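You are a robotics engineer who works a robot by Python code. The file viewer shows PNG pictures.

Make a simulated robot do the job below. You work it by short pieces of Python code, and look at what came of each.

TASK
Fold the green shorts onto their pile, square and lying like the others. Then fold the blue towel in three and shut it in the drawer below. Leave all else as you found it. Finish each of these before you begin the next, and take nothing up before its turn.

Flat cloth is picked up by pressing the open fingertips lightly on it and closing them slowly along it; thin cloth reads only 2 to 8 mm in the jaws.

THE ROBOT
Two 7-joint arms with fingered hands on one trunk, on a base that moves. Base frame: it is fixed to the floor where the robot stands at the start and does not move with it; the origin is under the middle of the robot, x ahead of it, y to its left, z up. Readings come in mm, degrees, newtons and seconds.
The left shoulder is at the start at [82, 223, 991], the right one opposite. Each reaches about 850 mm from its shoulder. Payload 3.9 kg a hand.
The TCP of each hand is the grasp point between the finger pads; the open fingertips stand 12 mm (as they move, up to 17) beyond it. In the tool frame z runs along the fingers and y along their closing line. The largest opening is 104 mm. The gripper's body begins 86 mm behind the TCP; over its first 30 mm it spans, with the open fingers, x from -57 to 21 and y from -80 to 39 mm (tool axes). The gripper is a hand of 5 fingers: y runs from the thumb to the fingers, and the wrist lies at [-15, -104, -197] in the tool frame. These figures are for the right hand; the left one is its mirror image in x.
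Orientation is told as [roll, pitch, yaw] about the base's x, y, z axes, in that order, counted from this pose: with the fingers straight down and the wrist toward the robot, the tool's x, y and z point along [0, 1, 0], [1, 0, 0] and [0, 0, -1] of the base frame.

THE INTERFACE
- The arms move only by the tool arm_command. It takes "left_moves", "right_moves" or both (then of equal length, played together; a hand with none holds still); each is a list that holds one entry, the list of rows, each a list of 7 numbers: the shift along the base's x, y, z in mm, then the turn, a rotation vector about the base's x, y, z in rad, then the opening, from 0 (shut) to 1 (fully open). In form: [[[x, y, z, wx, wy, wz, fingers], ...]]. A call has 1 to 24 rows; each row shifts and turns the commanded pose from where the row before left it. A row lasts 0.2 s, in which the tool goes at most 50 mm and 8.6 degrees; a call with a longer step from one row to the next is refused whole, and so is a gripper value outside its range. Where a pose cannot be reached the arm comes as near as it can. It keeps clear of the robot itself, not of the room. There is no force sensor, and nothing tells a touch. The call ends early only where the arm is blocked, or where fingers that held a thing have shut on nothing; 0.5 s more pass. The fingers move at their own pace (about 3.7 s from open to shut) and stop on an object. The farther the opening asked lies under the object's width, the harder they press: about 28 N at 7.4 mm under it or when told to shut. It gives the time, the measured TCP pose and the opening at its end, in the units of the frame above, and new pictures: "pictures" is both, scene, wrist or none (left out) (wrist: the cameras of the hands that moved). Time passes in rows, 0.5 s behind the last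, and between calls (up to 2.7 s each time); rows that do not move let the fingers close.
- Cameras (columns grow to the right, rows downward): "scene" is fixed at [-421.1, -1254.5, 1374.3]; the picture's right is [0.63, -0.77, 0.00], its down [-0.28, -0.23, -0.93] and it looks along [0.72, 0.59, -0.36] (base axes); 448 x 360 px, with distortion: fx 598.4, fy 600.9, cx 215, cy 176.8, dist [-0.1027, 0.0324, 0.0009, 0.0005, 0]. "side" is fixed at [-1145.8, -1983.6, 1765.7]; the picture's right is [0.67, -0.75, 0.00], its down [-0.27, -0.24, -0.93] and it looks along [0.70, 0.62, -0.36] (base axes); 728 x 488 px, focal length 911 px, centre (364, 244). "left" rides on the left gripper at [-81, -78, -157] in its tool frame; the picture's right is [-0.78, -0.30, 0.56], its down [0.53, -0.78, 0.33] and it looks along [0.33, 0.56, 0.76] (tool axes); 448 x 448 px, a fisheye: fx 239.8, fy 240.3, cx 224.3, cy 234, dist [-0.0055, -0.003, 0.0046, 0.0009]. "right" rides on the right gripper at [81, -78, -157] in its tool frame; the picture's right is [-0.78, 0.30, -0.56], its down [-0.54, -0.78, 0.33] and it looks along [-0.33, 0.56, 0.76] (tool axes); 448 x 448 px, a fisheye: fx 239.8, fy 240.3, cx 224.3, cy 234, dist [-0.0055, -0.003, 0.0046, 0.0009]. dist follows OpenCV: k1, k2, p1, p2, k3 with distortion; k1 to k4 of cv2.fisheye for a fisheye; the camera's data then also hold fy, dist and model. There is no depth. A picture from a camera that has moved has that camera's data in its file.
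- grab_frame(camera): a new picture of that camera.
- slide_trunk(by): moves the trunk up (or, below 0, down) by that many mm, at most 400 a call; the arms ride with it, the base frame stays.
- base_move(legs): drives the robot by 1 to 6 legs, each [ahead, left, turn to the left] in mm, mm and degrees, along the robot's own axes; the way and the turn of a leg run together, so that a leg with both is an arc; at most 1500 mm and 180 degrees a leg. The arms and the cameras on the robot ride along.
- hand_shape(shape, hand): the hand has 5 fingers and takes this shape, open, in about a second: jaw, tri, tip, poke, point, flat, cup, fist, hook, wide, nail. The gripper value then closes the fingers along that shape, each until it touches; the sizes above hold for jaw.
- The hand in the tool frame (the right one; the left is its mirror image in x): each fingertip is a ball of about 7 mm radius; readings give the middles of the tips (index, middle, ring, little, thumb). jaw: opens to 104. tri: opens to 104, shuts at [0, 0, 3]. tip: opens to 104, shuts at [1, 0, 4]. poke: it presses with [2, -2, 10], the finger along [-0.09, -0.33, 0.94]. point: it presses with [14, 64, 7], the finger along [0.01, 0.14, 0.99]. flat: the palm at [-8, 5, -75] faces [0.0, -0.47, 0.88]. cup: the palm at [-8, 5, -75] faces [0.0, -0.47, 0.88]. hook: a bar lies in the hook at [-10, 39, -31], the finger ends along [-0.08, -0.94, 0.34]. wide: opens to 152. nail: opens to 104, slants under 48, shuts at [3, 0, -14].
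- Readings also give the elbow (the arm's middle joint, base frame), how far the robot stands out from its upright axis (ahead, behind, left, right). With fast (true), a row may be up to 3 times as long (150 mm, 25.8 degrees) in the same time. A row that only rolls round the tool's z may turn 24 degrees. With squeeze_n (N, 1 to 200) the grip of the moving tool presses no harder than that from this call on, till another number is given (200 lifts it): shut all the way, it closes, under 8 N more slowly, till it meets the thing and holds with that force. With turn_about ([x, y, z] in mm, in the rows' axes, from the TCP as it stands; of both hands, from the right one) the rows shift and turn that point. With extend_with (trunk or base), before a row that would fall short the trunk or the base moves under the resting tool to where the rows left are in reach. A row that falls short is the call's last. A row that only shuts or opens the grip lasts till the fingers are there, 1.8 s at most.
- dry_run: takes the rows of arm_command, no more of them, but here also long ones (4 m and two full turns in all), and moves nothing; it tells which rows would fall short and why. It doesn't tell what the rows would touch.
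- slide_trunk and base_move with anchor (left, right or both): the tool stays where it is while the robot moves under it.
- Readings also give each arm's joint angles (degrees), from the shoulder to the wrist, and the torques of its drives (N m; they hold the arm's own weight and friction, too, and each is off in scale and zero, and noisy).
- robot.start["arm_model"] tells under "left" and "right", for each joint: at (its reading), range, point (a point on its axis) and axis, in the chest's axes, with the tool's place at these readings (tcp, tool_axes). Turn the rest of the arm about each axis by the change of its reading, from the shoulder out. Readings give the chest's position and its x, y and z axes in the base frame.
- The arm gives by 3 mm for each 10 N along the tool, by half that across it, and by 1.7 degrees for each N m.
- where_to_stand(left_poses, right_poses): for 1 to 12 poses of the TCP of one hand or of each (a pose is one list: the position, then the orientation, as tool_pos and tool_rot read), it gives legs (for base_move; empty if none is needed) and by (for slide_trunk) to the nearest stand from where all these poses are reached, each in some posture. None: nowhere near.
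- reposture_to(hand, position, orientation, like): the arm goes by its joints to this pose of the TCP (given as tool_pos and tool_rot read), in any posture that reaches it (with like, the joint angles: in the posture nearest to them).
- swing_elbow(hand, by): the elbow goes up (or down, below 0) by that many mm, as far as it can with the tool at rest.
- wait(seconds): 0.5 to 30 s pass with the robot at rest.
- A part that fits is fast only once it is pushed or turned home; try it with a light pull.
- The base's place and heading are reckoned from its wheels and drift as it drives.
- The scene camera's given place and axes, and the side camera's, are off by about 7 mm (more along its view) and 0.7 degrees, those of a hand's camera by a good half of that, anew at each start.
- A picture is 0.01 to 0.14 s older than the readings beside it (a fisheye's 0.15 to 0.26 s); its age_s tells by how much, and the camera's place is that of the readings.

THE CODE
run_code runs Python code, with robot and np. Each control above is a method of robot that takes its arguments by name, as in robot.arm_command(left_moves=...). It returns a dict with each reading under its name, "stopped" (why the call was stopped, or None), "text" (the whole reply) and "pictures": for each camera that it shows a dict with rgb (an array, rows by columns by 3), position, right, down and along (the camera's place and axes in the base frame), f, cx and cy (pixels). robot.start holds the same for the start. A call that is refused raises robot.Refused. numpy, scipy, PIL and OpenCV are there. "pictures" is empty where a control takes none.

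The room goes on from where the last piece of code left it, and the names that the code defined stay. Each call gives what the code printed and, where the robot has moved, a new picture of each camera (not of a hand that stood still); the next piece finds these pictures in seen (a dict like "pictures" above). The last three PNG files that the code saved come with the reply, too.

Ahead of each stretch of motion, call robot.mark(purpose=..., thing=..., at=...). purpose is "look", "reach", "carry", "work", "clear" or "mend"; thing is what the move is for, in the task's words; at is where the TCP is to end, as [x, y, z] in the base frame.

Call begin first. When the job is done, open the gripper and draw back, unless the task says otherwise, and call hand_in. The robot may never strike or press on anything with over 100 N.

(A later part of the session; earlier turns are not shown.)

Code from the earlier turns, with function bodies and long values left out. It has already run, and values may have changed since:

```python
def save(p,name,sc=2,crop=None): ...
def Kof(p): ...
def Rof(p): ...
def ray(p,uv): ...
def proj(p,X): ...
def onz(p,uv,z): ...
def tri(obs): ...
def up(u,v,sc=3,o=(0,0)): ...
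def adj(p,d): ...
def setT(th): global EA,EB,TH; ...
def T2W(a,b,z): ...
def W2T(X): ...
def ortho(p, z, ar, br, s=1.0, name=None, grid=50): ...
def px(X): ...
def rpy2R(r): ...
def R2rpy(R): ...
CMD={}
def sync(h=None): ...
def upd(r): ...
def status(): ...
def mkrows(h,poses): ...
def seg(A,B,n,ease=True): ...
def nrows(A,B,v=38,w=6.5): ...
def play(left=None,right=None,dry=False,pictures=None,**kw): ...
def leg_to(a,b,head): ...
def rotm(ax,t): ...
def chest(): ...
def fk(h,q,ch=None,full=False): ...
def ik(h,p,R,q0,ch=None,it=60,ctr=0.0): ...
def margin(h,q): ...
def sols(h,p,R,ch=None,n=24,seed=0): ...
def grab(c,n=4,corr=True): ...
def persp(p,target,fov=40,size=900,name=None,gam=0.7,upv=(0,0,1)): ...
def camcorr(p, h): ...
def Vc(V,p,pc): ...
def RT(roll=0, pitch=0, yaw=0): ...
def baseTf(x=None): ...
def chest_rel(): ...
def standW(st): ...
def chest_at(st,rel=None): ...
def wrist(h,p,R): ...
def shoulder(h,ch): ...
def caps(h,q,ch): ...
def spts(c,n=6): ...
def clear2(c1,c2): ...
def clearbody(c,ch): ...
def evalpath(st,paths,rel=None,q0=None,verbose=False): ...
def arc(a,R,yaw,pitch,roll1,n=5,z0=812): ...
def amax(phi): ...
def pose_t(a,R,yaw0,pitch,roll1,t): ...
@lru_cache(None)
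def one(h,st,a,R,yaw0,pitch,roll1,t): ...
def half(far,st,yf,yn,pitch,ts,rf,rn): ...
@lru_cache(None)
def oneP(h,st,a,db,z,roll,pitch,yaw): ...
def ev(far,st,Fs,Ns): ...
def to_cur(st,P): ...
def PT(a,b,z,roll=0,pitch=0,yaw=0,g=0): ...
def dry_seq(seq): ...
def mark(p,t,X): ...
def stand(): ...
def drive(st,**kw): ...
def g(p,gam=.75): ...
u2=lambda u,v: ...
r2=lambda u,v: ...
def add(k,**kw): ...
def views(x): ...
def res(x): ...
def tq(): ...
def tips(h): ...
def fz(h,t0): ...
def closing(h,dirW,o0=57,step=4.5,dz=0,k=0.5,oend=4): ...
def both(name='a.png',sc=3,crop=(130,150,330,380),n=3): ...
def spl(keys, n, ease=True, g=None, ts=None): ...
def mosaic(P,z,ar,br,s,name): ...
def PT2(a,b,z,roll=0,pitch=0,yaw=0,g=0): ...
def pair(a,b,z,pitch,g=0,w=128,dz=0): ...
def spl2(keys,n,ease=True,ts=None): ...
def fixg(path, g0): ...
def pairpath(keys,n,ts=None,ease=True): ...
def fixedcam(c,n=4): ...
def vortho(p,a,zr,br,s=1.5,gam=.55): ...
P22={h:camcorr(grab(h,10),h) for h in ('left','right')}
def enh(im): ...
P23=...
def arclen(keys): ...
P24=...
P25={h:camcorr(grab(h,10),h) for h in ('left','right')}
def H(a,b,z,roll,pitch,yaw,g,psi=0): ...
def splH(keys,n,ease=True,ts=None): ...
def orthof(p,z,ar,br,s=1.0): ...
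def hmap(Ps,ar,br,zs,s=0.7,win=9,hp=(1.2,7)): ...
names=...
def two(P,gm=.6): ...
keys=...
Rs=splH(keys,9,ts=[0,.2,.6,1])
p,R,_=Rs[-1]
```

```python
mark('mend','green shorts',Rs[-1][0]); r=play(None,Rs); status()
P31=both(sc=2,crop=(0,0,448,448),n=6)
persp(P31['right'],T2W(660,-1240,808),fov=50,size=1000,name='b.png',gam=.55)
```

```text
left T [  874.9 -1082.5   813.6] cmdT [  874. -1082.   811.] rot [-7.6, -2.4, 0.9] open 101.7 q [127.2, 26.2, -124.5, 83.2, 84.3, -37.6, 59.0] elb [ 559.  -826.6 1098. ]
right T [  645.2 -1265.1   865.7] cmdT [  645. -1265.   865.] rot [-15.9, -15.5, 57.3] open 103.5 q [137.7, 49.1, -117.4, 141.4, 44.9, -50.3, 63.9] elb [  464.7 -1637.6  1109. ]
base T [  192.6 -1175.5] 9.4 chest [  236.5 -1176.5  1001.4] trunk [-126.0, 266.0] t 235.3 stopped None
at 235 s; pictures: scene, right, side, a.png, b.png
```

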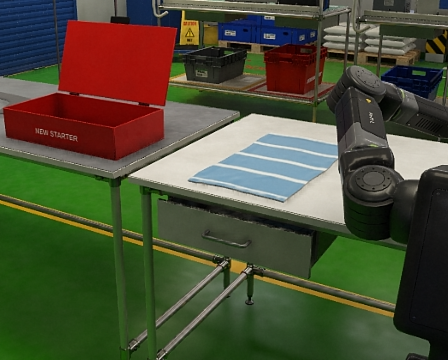

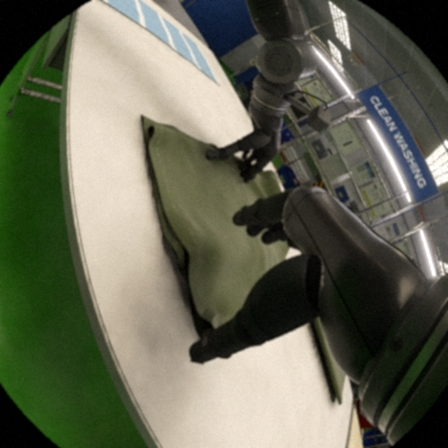

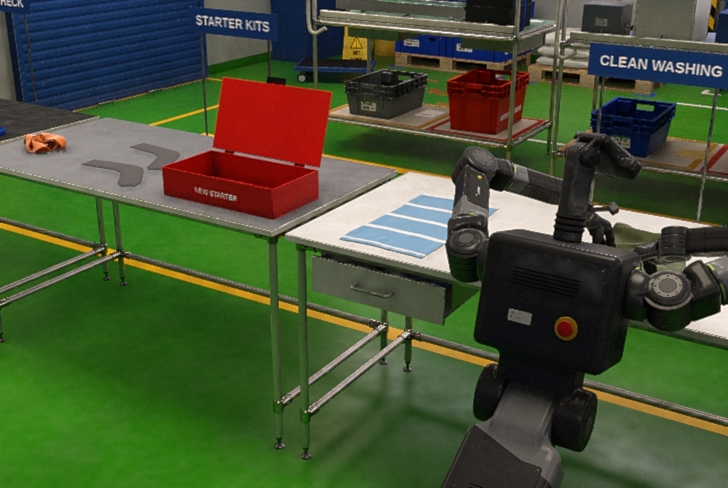

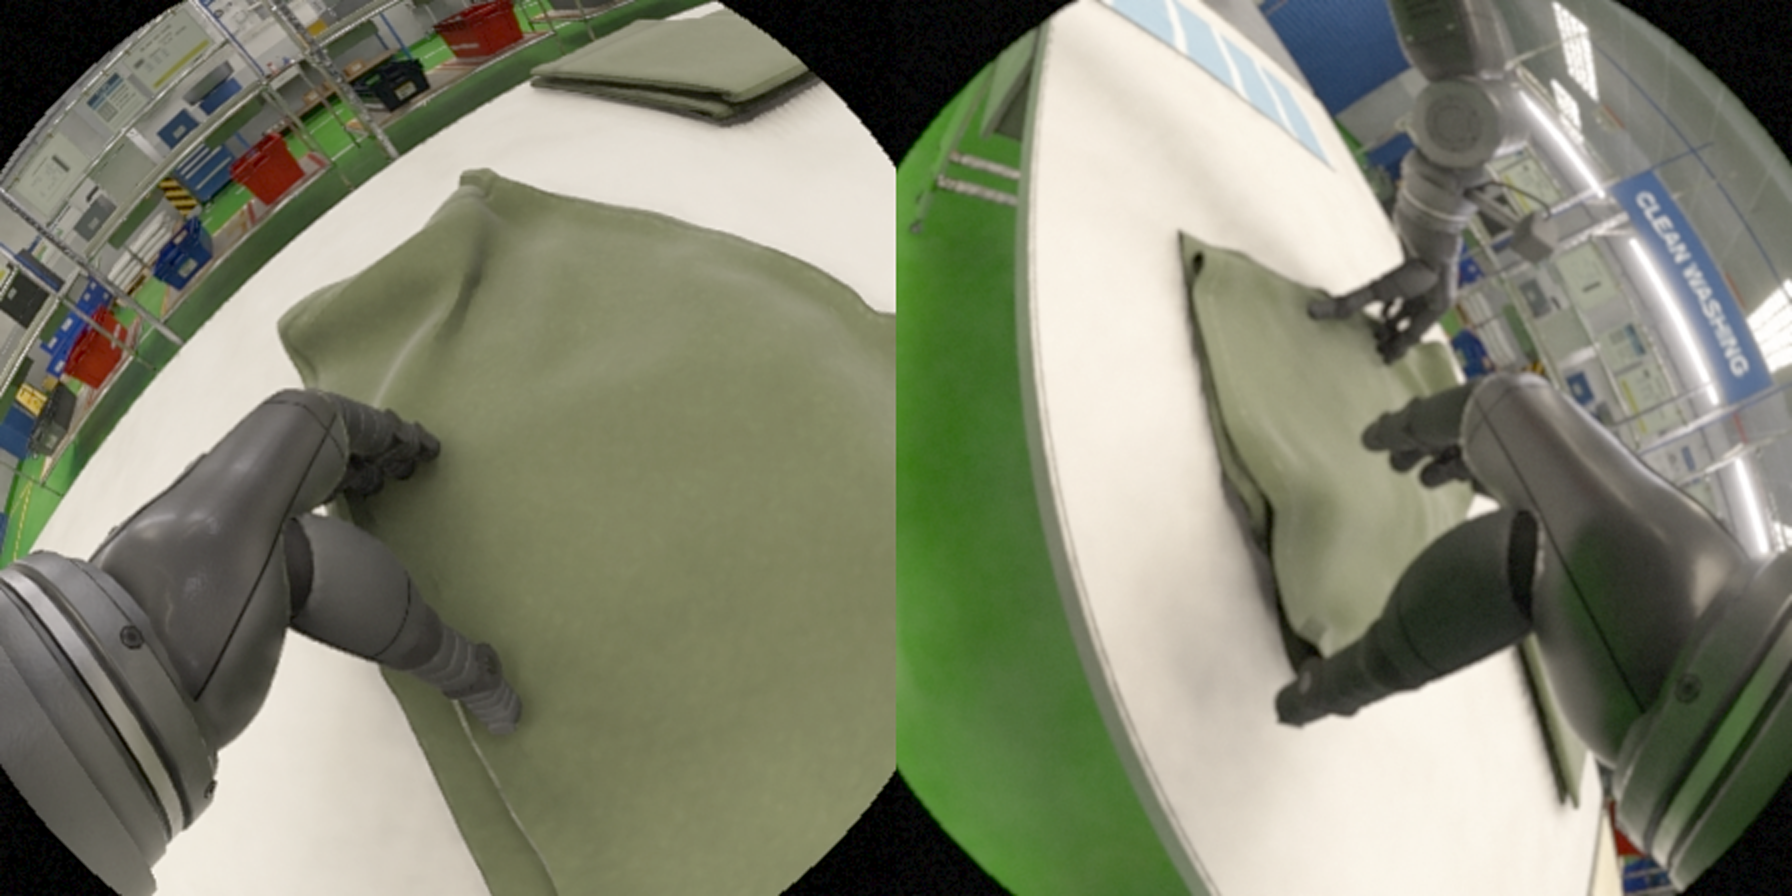

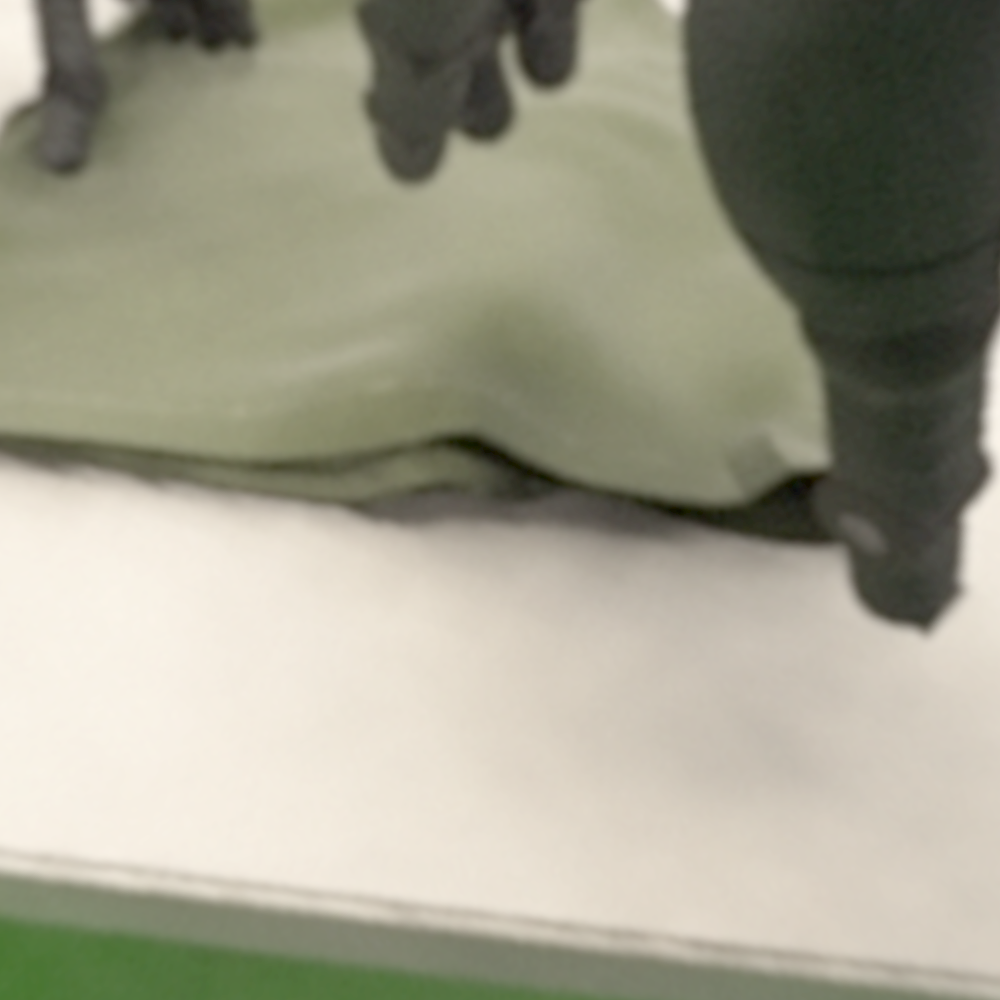

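```python
q=grab('right',24); q=camcorr(q,'right')
v=persp(q,T2W(662,-1240,808),fov=26,size=1000,name='a.png',gam=.4)
v2=persp(q,T2W(672,-1180,808),fov=75,size=1300,name='b.png',gam=.45)
ortho(q,806,(620,760),(-1360,-1010),3.5,'c.png');
```

```text
at 235 s; pictures: a.png, b.png, c.png
```

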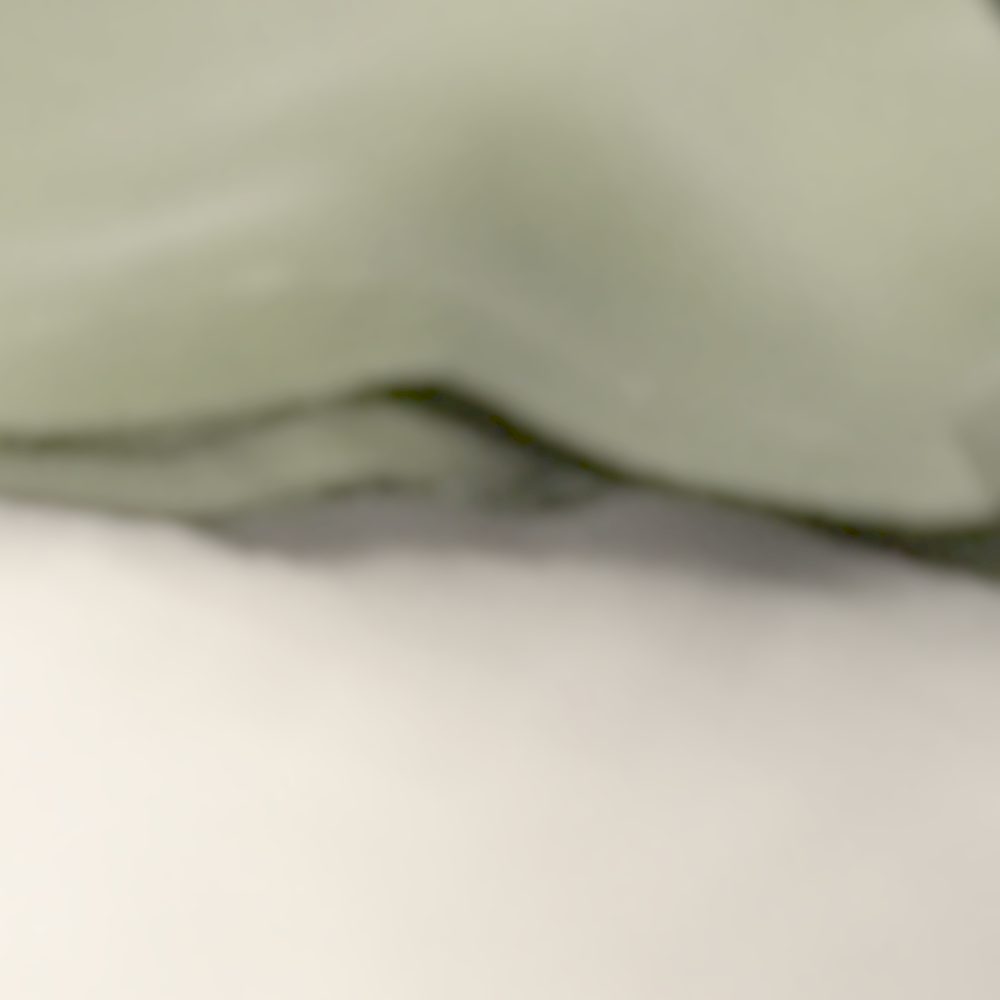

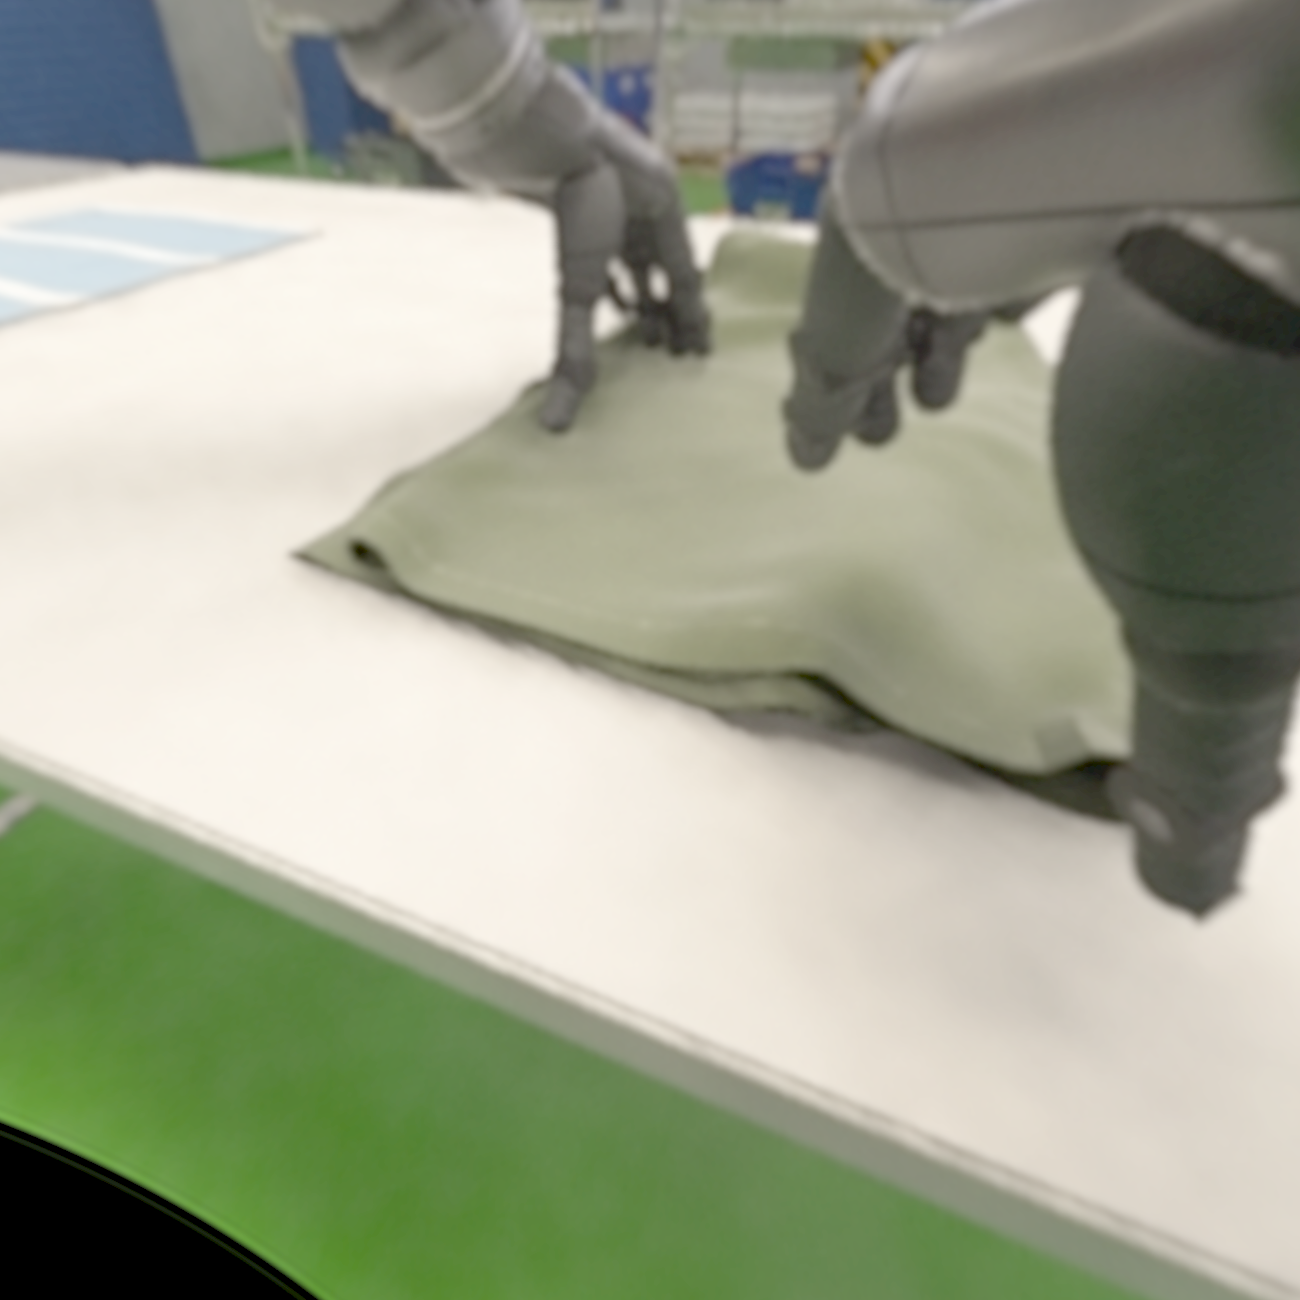

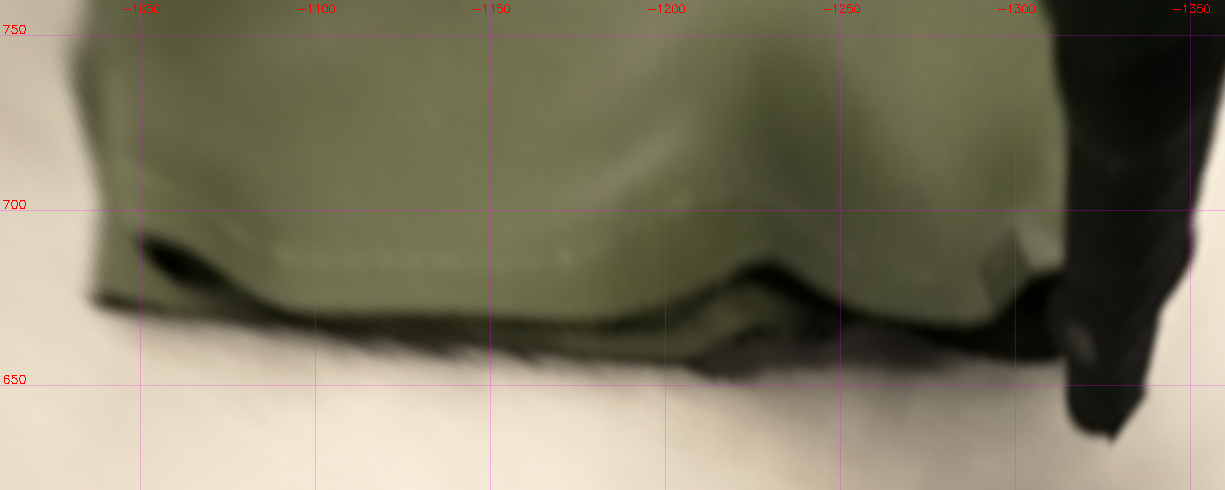

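```python
g50=50/103.7
kL=[(874,-1082,811,-8,-1.5,-4,1,-5),(868,-1084,855,-7,-1.5,-8,1,-4),(790,-1170,895,-3,0,-48,.75,-2),(712,-1285,868,0,0,-86,g50,0),(703,-1302,842,0,0,-90,g50,0)]
kR=[(645,-1265,865,0,-22,45,1,0),(648,-1315,880,0,-19,50,.95,0),(665,-1420,905,0,-8,68,.75,0),(680,-1470,905,0,-2,80,.58,0),(682,-1475,905,0,0,82,.55,0)]
Ls=splH(kL,16,ts=[0,.16,.5,.85,1]); Rs=splH(kR,16,ts=[0,.16,.5,.85,1])
r=play(Ls,Rs,dry=True)
for h,P in (('left',Ls[-1]),('right',Rs[-1])):
    p,R,_=P; sx=1 if h=='right' else -1
    print(h,'cam',W2T(p+R@np.array([81*sx,-78,-157.])),'wrist',W2T(p+R@np.array([-15*sx,-104,-197.])))
```

```text
every row is in reach
left fingertips at the last pose, as now bent (base frame): [[923.0, -1218.0, 838.0], [940.0, -1216.0, 837.0], [957.0, -1214.0, 841.0], [971.0, -1208.0, 859.0], [908.0, -1098.0, 842.0]]
right fingertips at the last pose, as now bent (base frame): [[920.0, -1275.0, 902.0], [938.0, -1275.0, 902.0], [954.0, -1274.0, 905.0], [970.0, -1275.0, 924.0], [930.0, -1394.0, 903.0]]
left cam [  622. -1224.   999.] wrist [  718. -1198.  1039.]
right cam [  590.9 -1541.   1062. ] wrist [  682.4 -1580.1  1102. ]
at 235 s; pictures: scene, side
```

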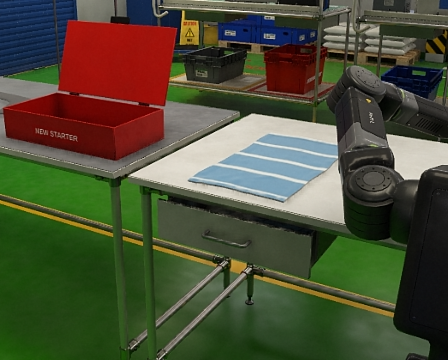

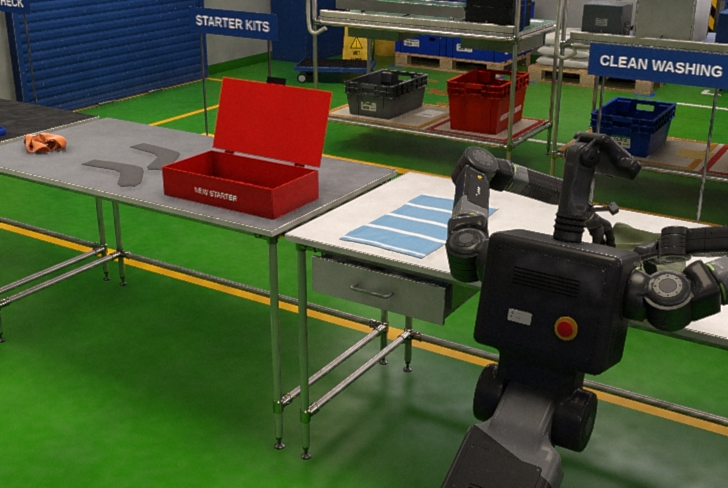

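```python
kR=[(645,-1265,865,0,-22,45,1,0),(648,-1312,876,0,-19,50,.95,0),(665,-1405,885,0,-8,68,.75,0),(680,-1446,880,0,-2,80,.58,0),(682,-1450,880,0,0,82,.55,0)]
Rs=splH(kR,16,ts=[0,.16,.5,.85,1])
r=play(Ls,Rs,dry=True)
if 'every row is in reach' in r['text']:
    mark('mend','green shorts',Ls[-1][0]); r=play(Ls,Rs); status()
    P32=both(sc=2,crop=(0,0,448,448),n=4)
    mosaic(P32,808,(600,900),(-1400,-1150),2.8,'c.png')
    print(tips('left'))
```

```text
every row is in reach
left fingertips at the last pose, as now bent (base frame): [[923.0, -1218.0, 838.0], [940.0, -1216.0, 837.0], [957.0, -1214.0, 841.0], [971.0, -1208.0, 859.0], [908.0, -1098.0, 842.0]]
right fingertips at the last pose, as now bent (base frame): [[916.0, -1250.0, 877.0], [934.0, -1250.0, 877.0], [950.0, -1249.0, 880.0], [966.0, -1251.0, 899.0], [926.0, -1369.0, 877.0]]
Traceback (most recent call last):
  File "code72", line 6, in <module>
    mark('mend','green shorts',Ls[-1][0]); r=play(Ls,Rs); status()
                                             ~~~~^^^^^^^
  File "code6", line 42, in play
    r=upd(robot.arm_command(**a,**kw))
          ~~~~~~~~~~~~~~~~~^^^^^^^^^^
Refused: row 6 steps farther than a row can; nothing moved
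at 235 s; pictures: scene, side
```

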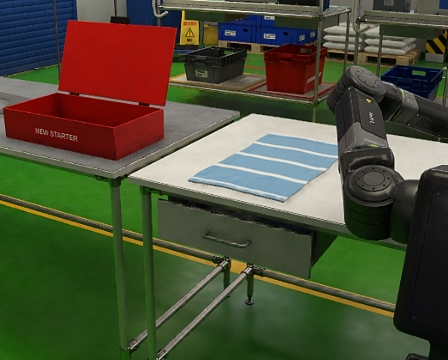

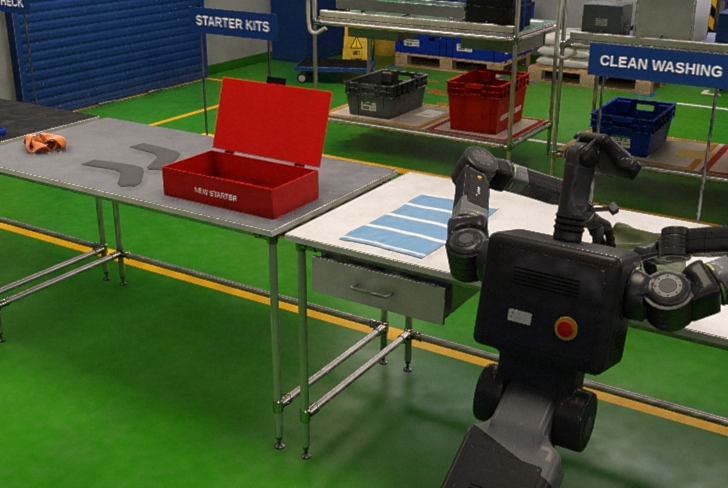

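```python
def maxstep(h,Ps):
    rows=np.array(mkrows(h,Ps)); return np.linalg.norm(rows[:,:3],axis=1).max(), np.degrees(np.linalg.norm(rows[:,3:6],axis=1).max())
def auto(kL,kR,ts,nmin=4,lim=(42,8.3)):
    for n in range(nmin,72):
        Ls=splH(kL,n,ts=ts) if kL else None; Rs=splH(kR,n,ts=ts) if kR else None
        m=[maxstep(h,P) for h,P in (('left',Ls),('right',Rs)) if P]
        if all(x[0]<=lim[0] and x[1]<=lim[1] for x in m): return Ls,Rs
def ok(Ls,Rs):
    for i in range(0,1):
        a={k+'_moves':[mkrows(k,(v if len(v)<=24 else [v[j] for j in np.linspace(0,len(v)-1,24).round().astype(int)]))] for k,v in (('left',Ls),('right',Rs)) if v}
        t=robot.dry_run(**a)['text']
    good='every row is in reach' in t
    if not good: print('\n'.join(l for l in t.split('\n') if 'fingertips' not in l))
    return good
Ls,Rs=auto(kL,kR,[0,.16,.5,.85,1]); print(len(Ls))
if ok(Ls,Rs):
    mark('mend','green shorts',Ls[-1][0]); r=play(Ls,Rs); status()
    P32=both(sc=2,crop=(0,0,448,448),n=4)
    mosaic(P32,808,(600,900),(-1400,-1150),2.8,'c.png')
    print(tips('left'))
```

```text
21
left T [  702.6 -1301.7   841.7] cmdT [  703. -1302.   842.] rot [-0.1, 0.2, -79.9] open 50.6 q [115.4, 10.3, -96.6, 81.3, 115.8, -52.7, -24.4] elb [ 595.7 -917.4 1052. ]
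right T [  682.6 -1449.4   880.1] cmdT [  682. -1450.   880.] rot [-0.3, 0.0, 92.0] open 58.0 q [133.7, 64.7, -112.5, 97.9, 132.3, -70.0, -56.4] elb [  409.  -1688.7  1062. ]
base T [  192.6 -1175.5] 9.4 chest [  237.4 -1177.8  1001.3] trunk [-126.0, 266.0] t 240.6 stopped None
[[  697.2 -1334.    837.4]
 [  713.7 -1334.6   836.8]
 [  730.4 -1334.3   841.7]
 [  745.8 -1335.9   853.3]
 [  703.2 -1267.8   838.9]]
at 241 s; pictures: scene, right, left, side, a.png, c.png
```

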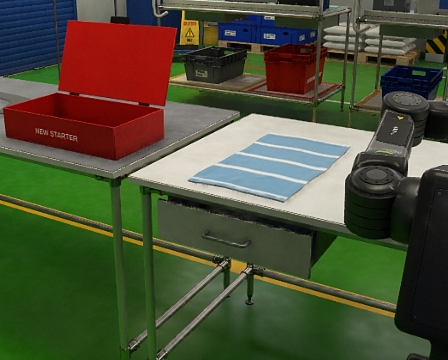

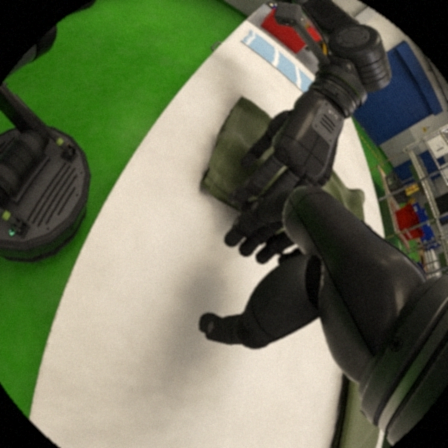

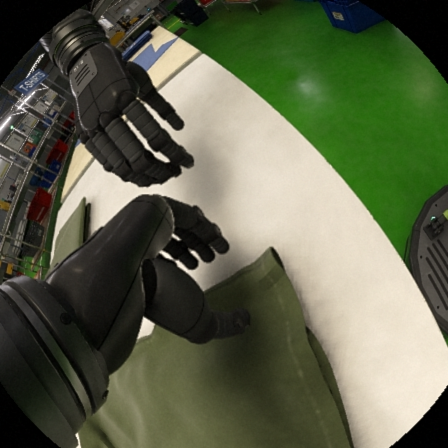

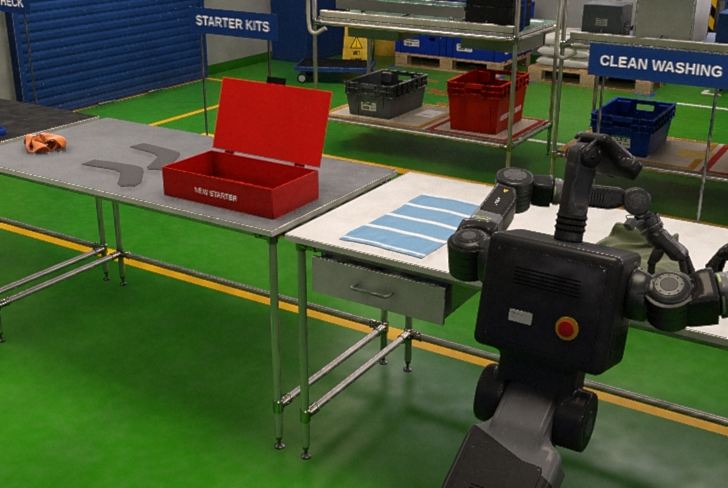

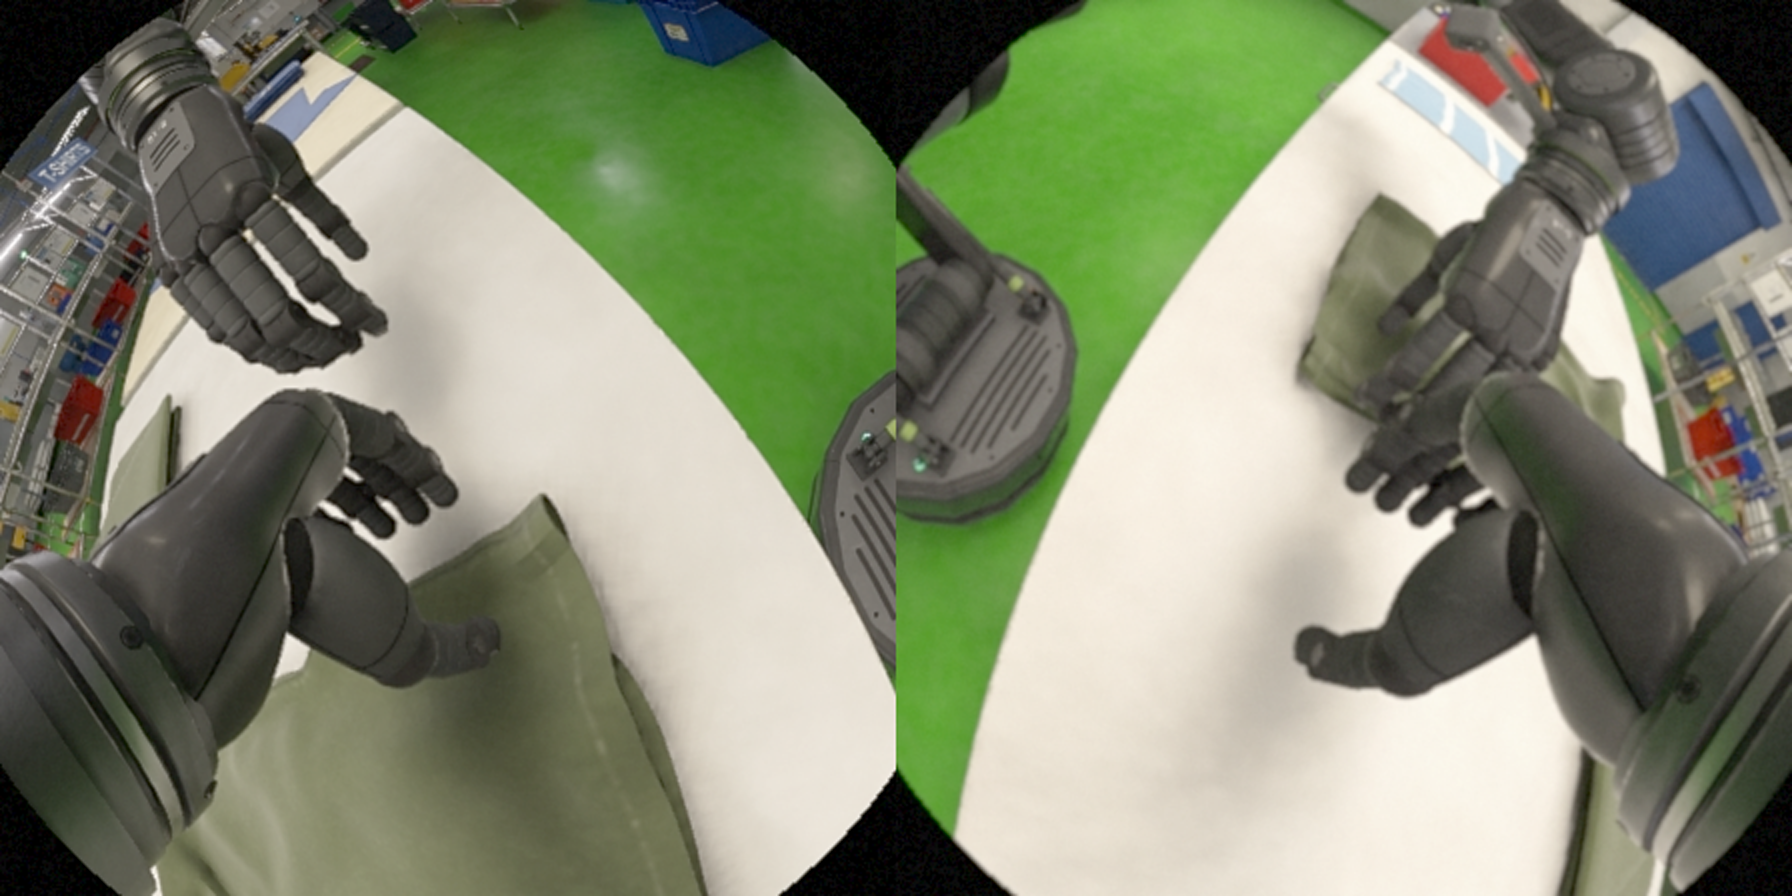

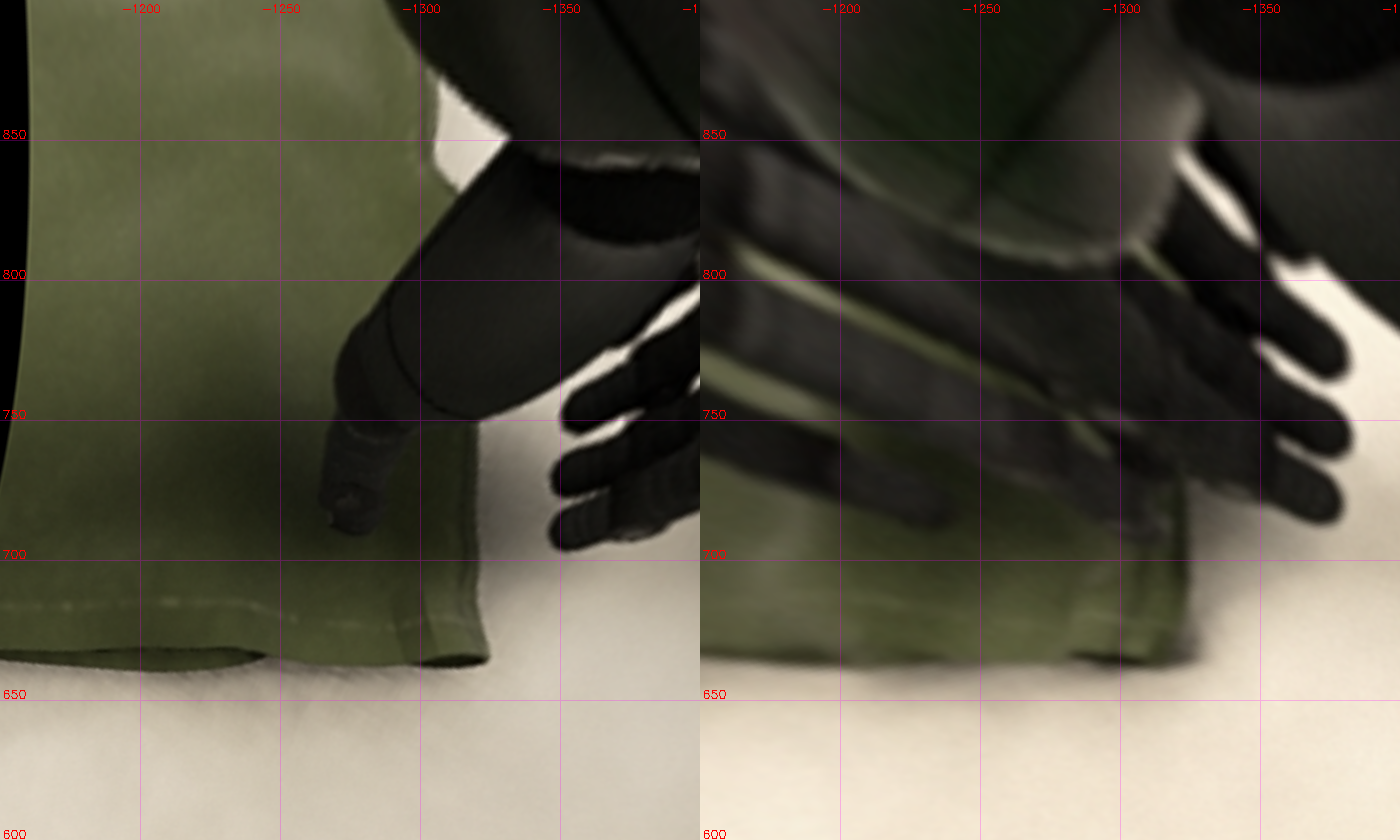

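```python
G=H(703,-1300,812,0,0,-90,g50,0)
mark('mend','green shorts',G[0])
Ls=seg(CMD['left'],G,4)
c0=CMD['left']; CMD['left']=G; cl=closing('left',EB,o0=50); CMD['left']=c0
r=play(Ls+cl,None); status(); print(tips('left'))
P33=both(sc=2,crop=(0,0,448,448),n=3)
```

```text
left T [  703.7 -1276.3   812.8] cmdT [  703. -1277.   812.] rot [-0.1, 0.1, -79.8] open 8.7 q [113.1, 14.5, -98.4, 85.1, 114.1, -50.2, -25.8] elb [ 594.8 -893.9 1038. ]
right T [  682.7 -1449.3   879.9] cmdT [  682. -1450.   880.] rot [-0.2, 0.0, 92.0] open 58.0 q [133.7, 64.7, -112.5, 97.8, 132.3, -70.0, -56.4] elb [  409.  -1688.7  1062. ]
base T [  192.6 -1175.5] 9.4 chest [  237.4 -1177.7  1001.1] trunk [-126.0, 266.0] t 244.2 stopped None
[[  694.1 -1289.9   809.3]
 [  713.9 -1286.6   809.1]
 [  730.5 -1283.4   812.6]
 [  745.8 -1285.6   824.2]
 [  699.8 -1276.3   814.5]]
at 244 s; pictures: scene, left, side, a.png
```

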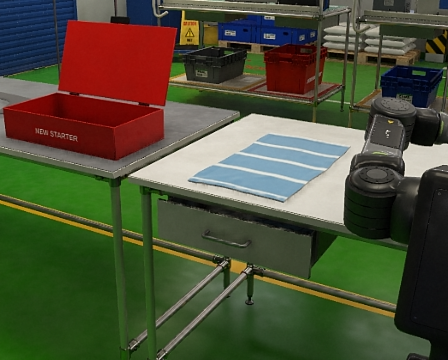

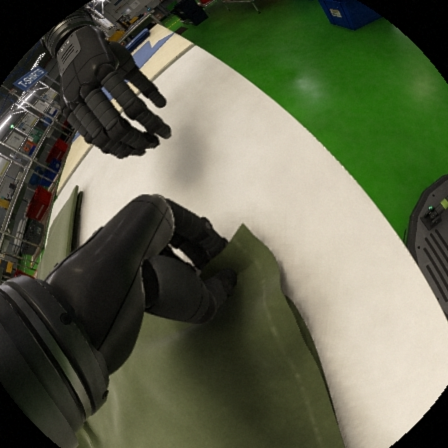

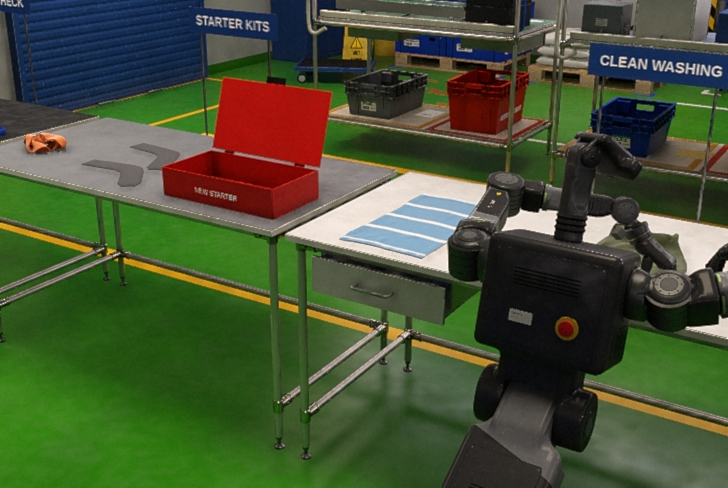

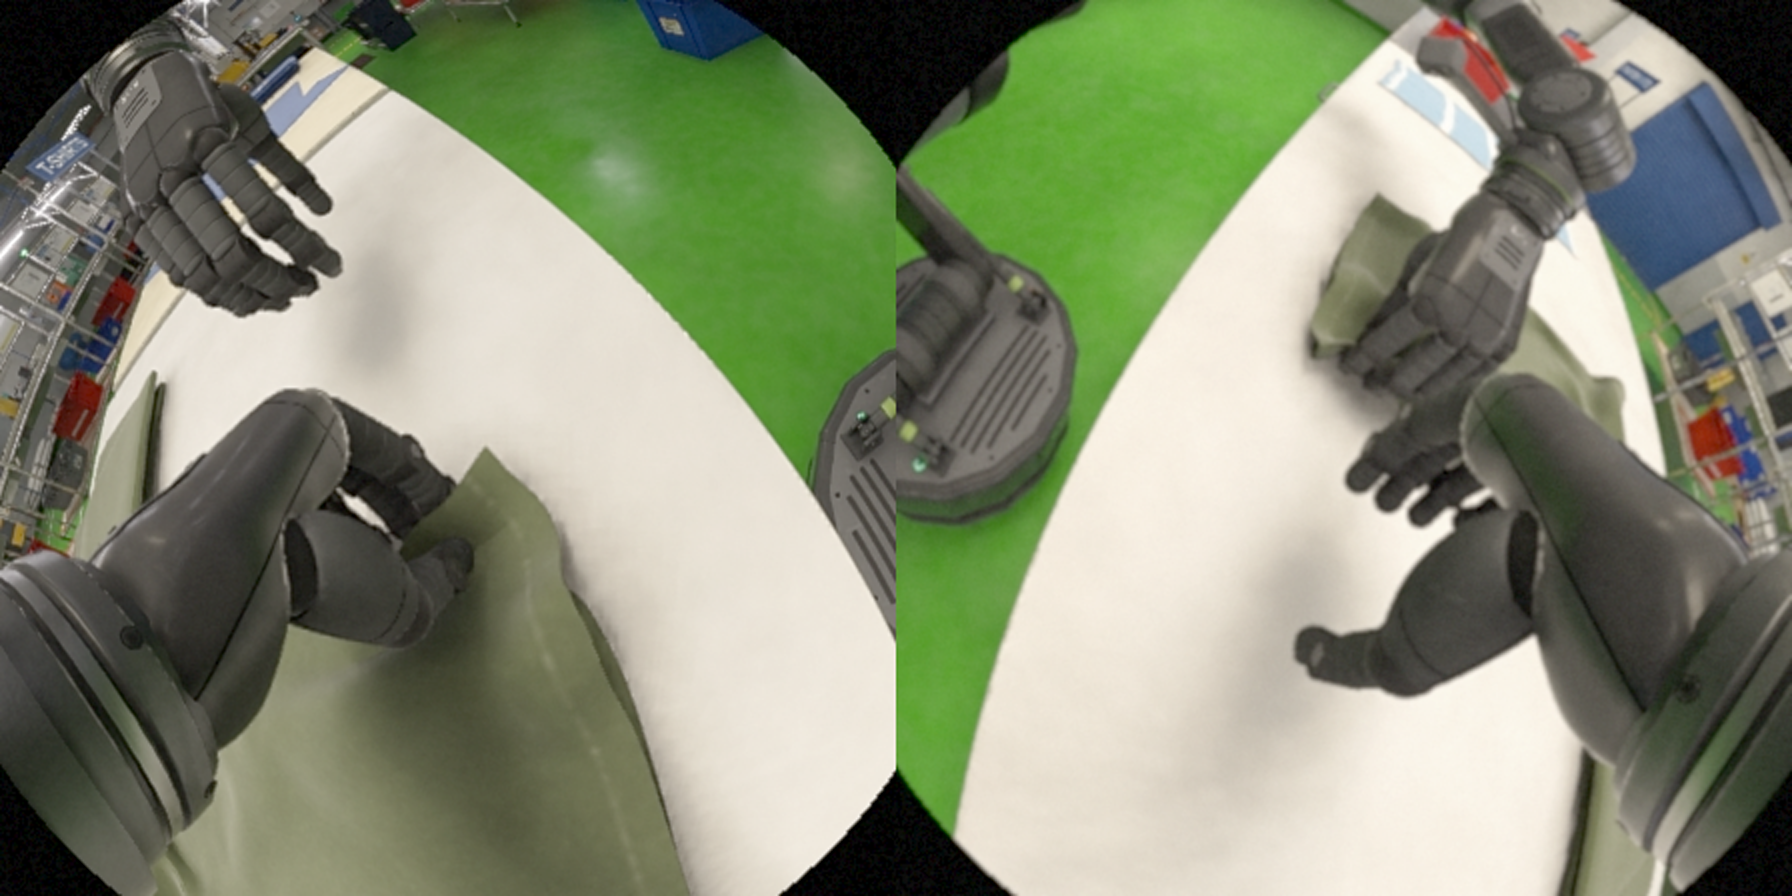

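```python
kL=[(703,-1277,812,0,0,-90,0,0),(708,-1268,850,0,0,-90,0,0),(742,-1222,918,0,0,-88,0,0),(790,-1155,955,0,0,-82,0,0),(812,-1122,955,0,0,-80,0,0)]
Ls=splH(kL,14,ts=arclen(kL))
if ok(Ls,None):
    mark('mend','green shorts',Ls[-1][0]); r=play(Ls,None); status()
    P34=both(sc=2,crop=(0,0,448,448),n=5)
    persp(P34['right'],T2W(760,-1220,808),fov=55,size=1000,name='b.png',gam=.55)
    mosaic(P34,808,(600,1000),(-1400,-1000),1.8,'c.png')
```

```text
left T [  812.4 -1121.6   954.1] cmdT [  812. -1122.   955.] rot [0.1, 0.3, -70.2] open 3.7 q [121.8, 24.2, -91.3, 63.0, 125.0, -73.8, -40.7] elb [ 568.7 -840.5 1086. ]
right T [  682.8 -1449.5   879.8] cmdT [  682. -1450.   880.] rot [-0.2, 0.0, 91.9] open 58.0 q [133.3, 64.8, -112.6, 97.7, 132.3, -69.8, -56.7] elb [  407.8 -1689.5  1063. ]
base T [  192.6 -1175.5] 9.4 chest [  237.  -1177.   1002.9] trunk [-126.0, 266.0] t 247.5 stopped None
at 248 s; pictures: scene, left, side, a.png, b.png, c.png
```

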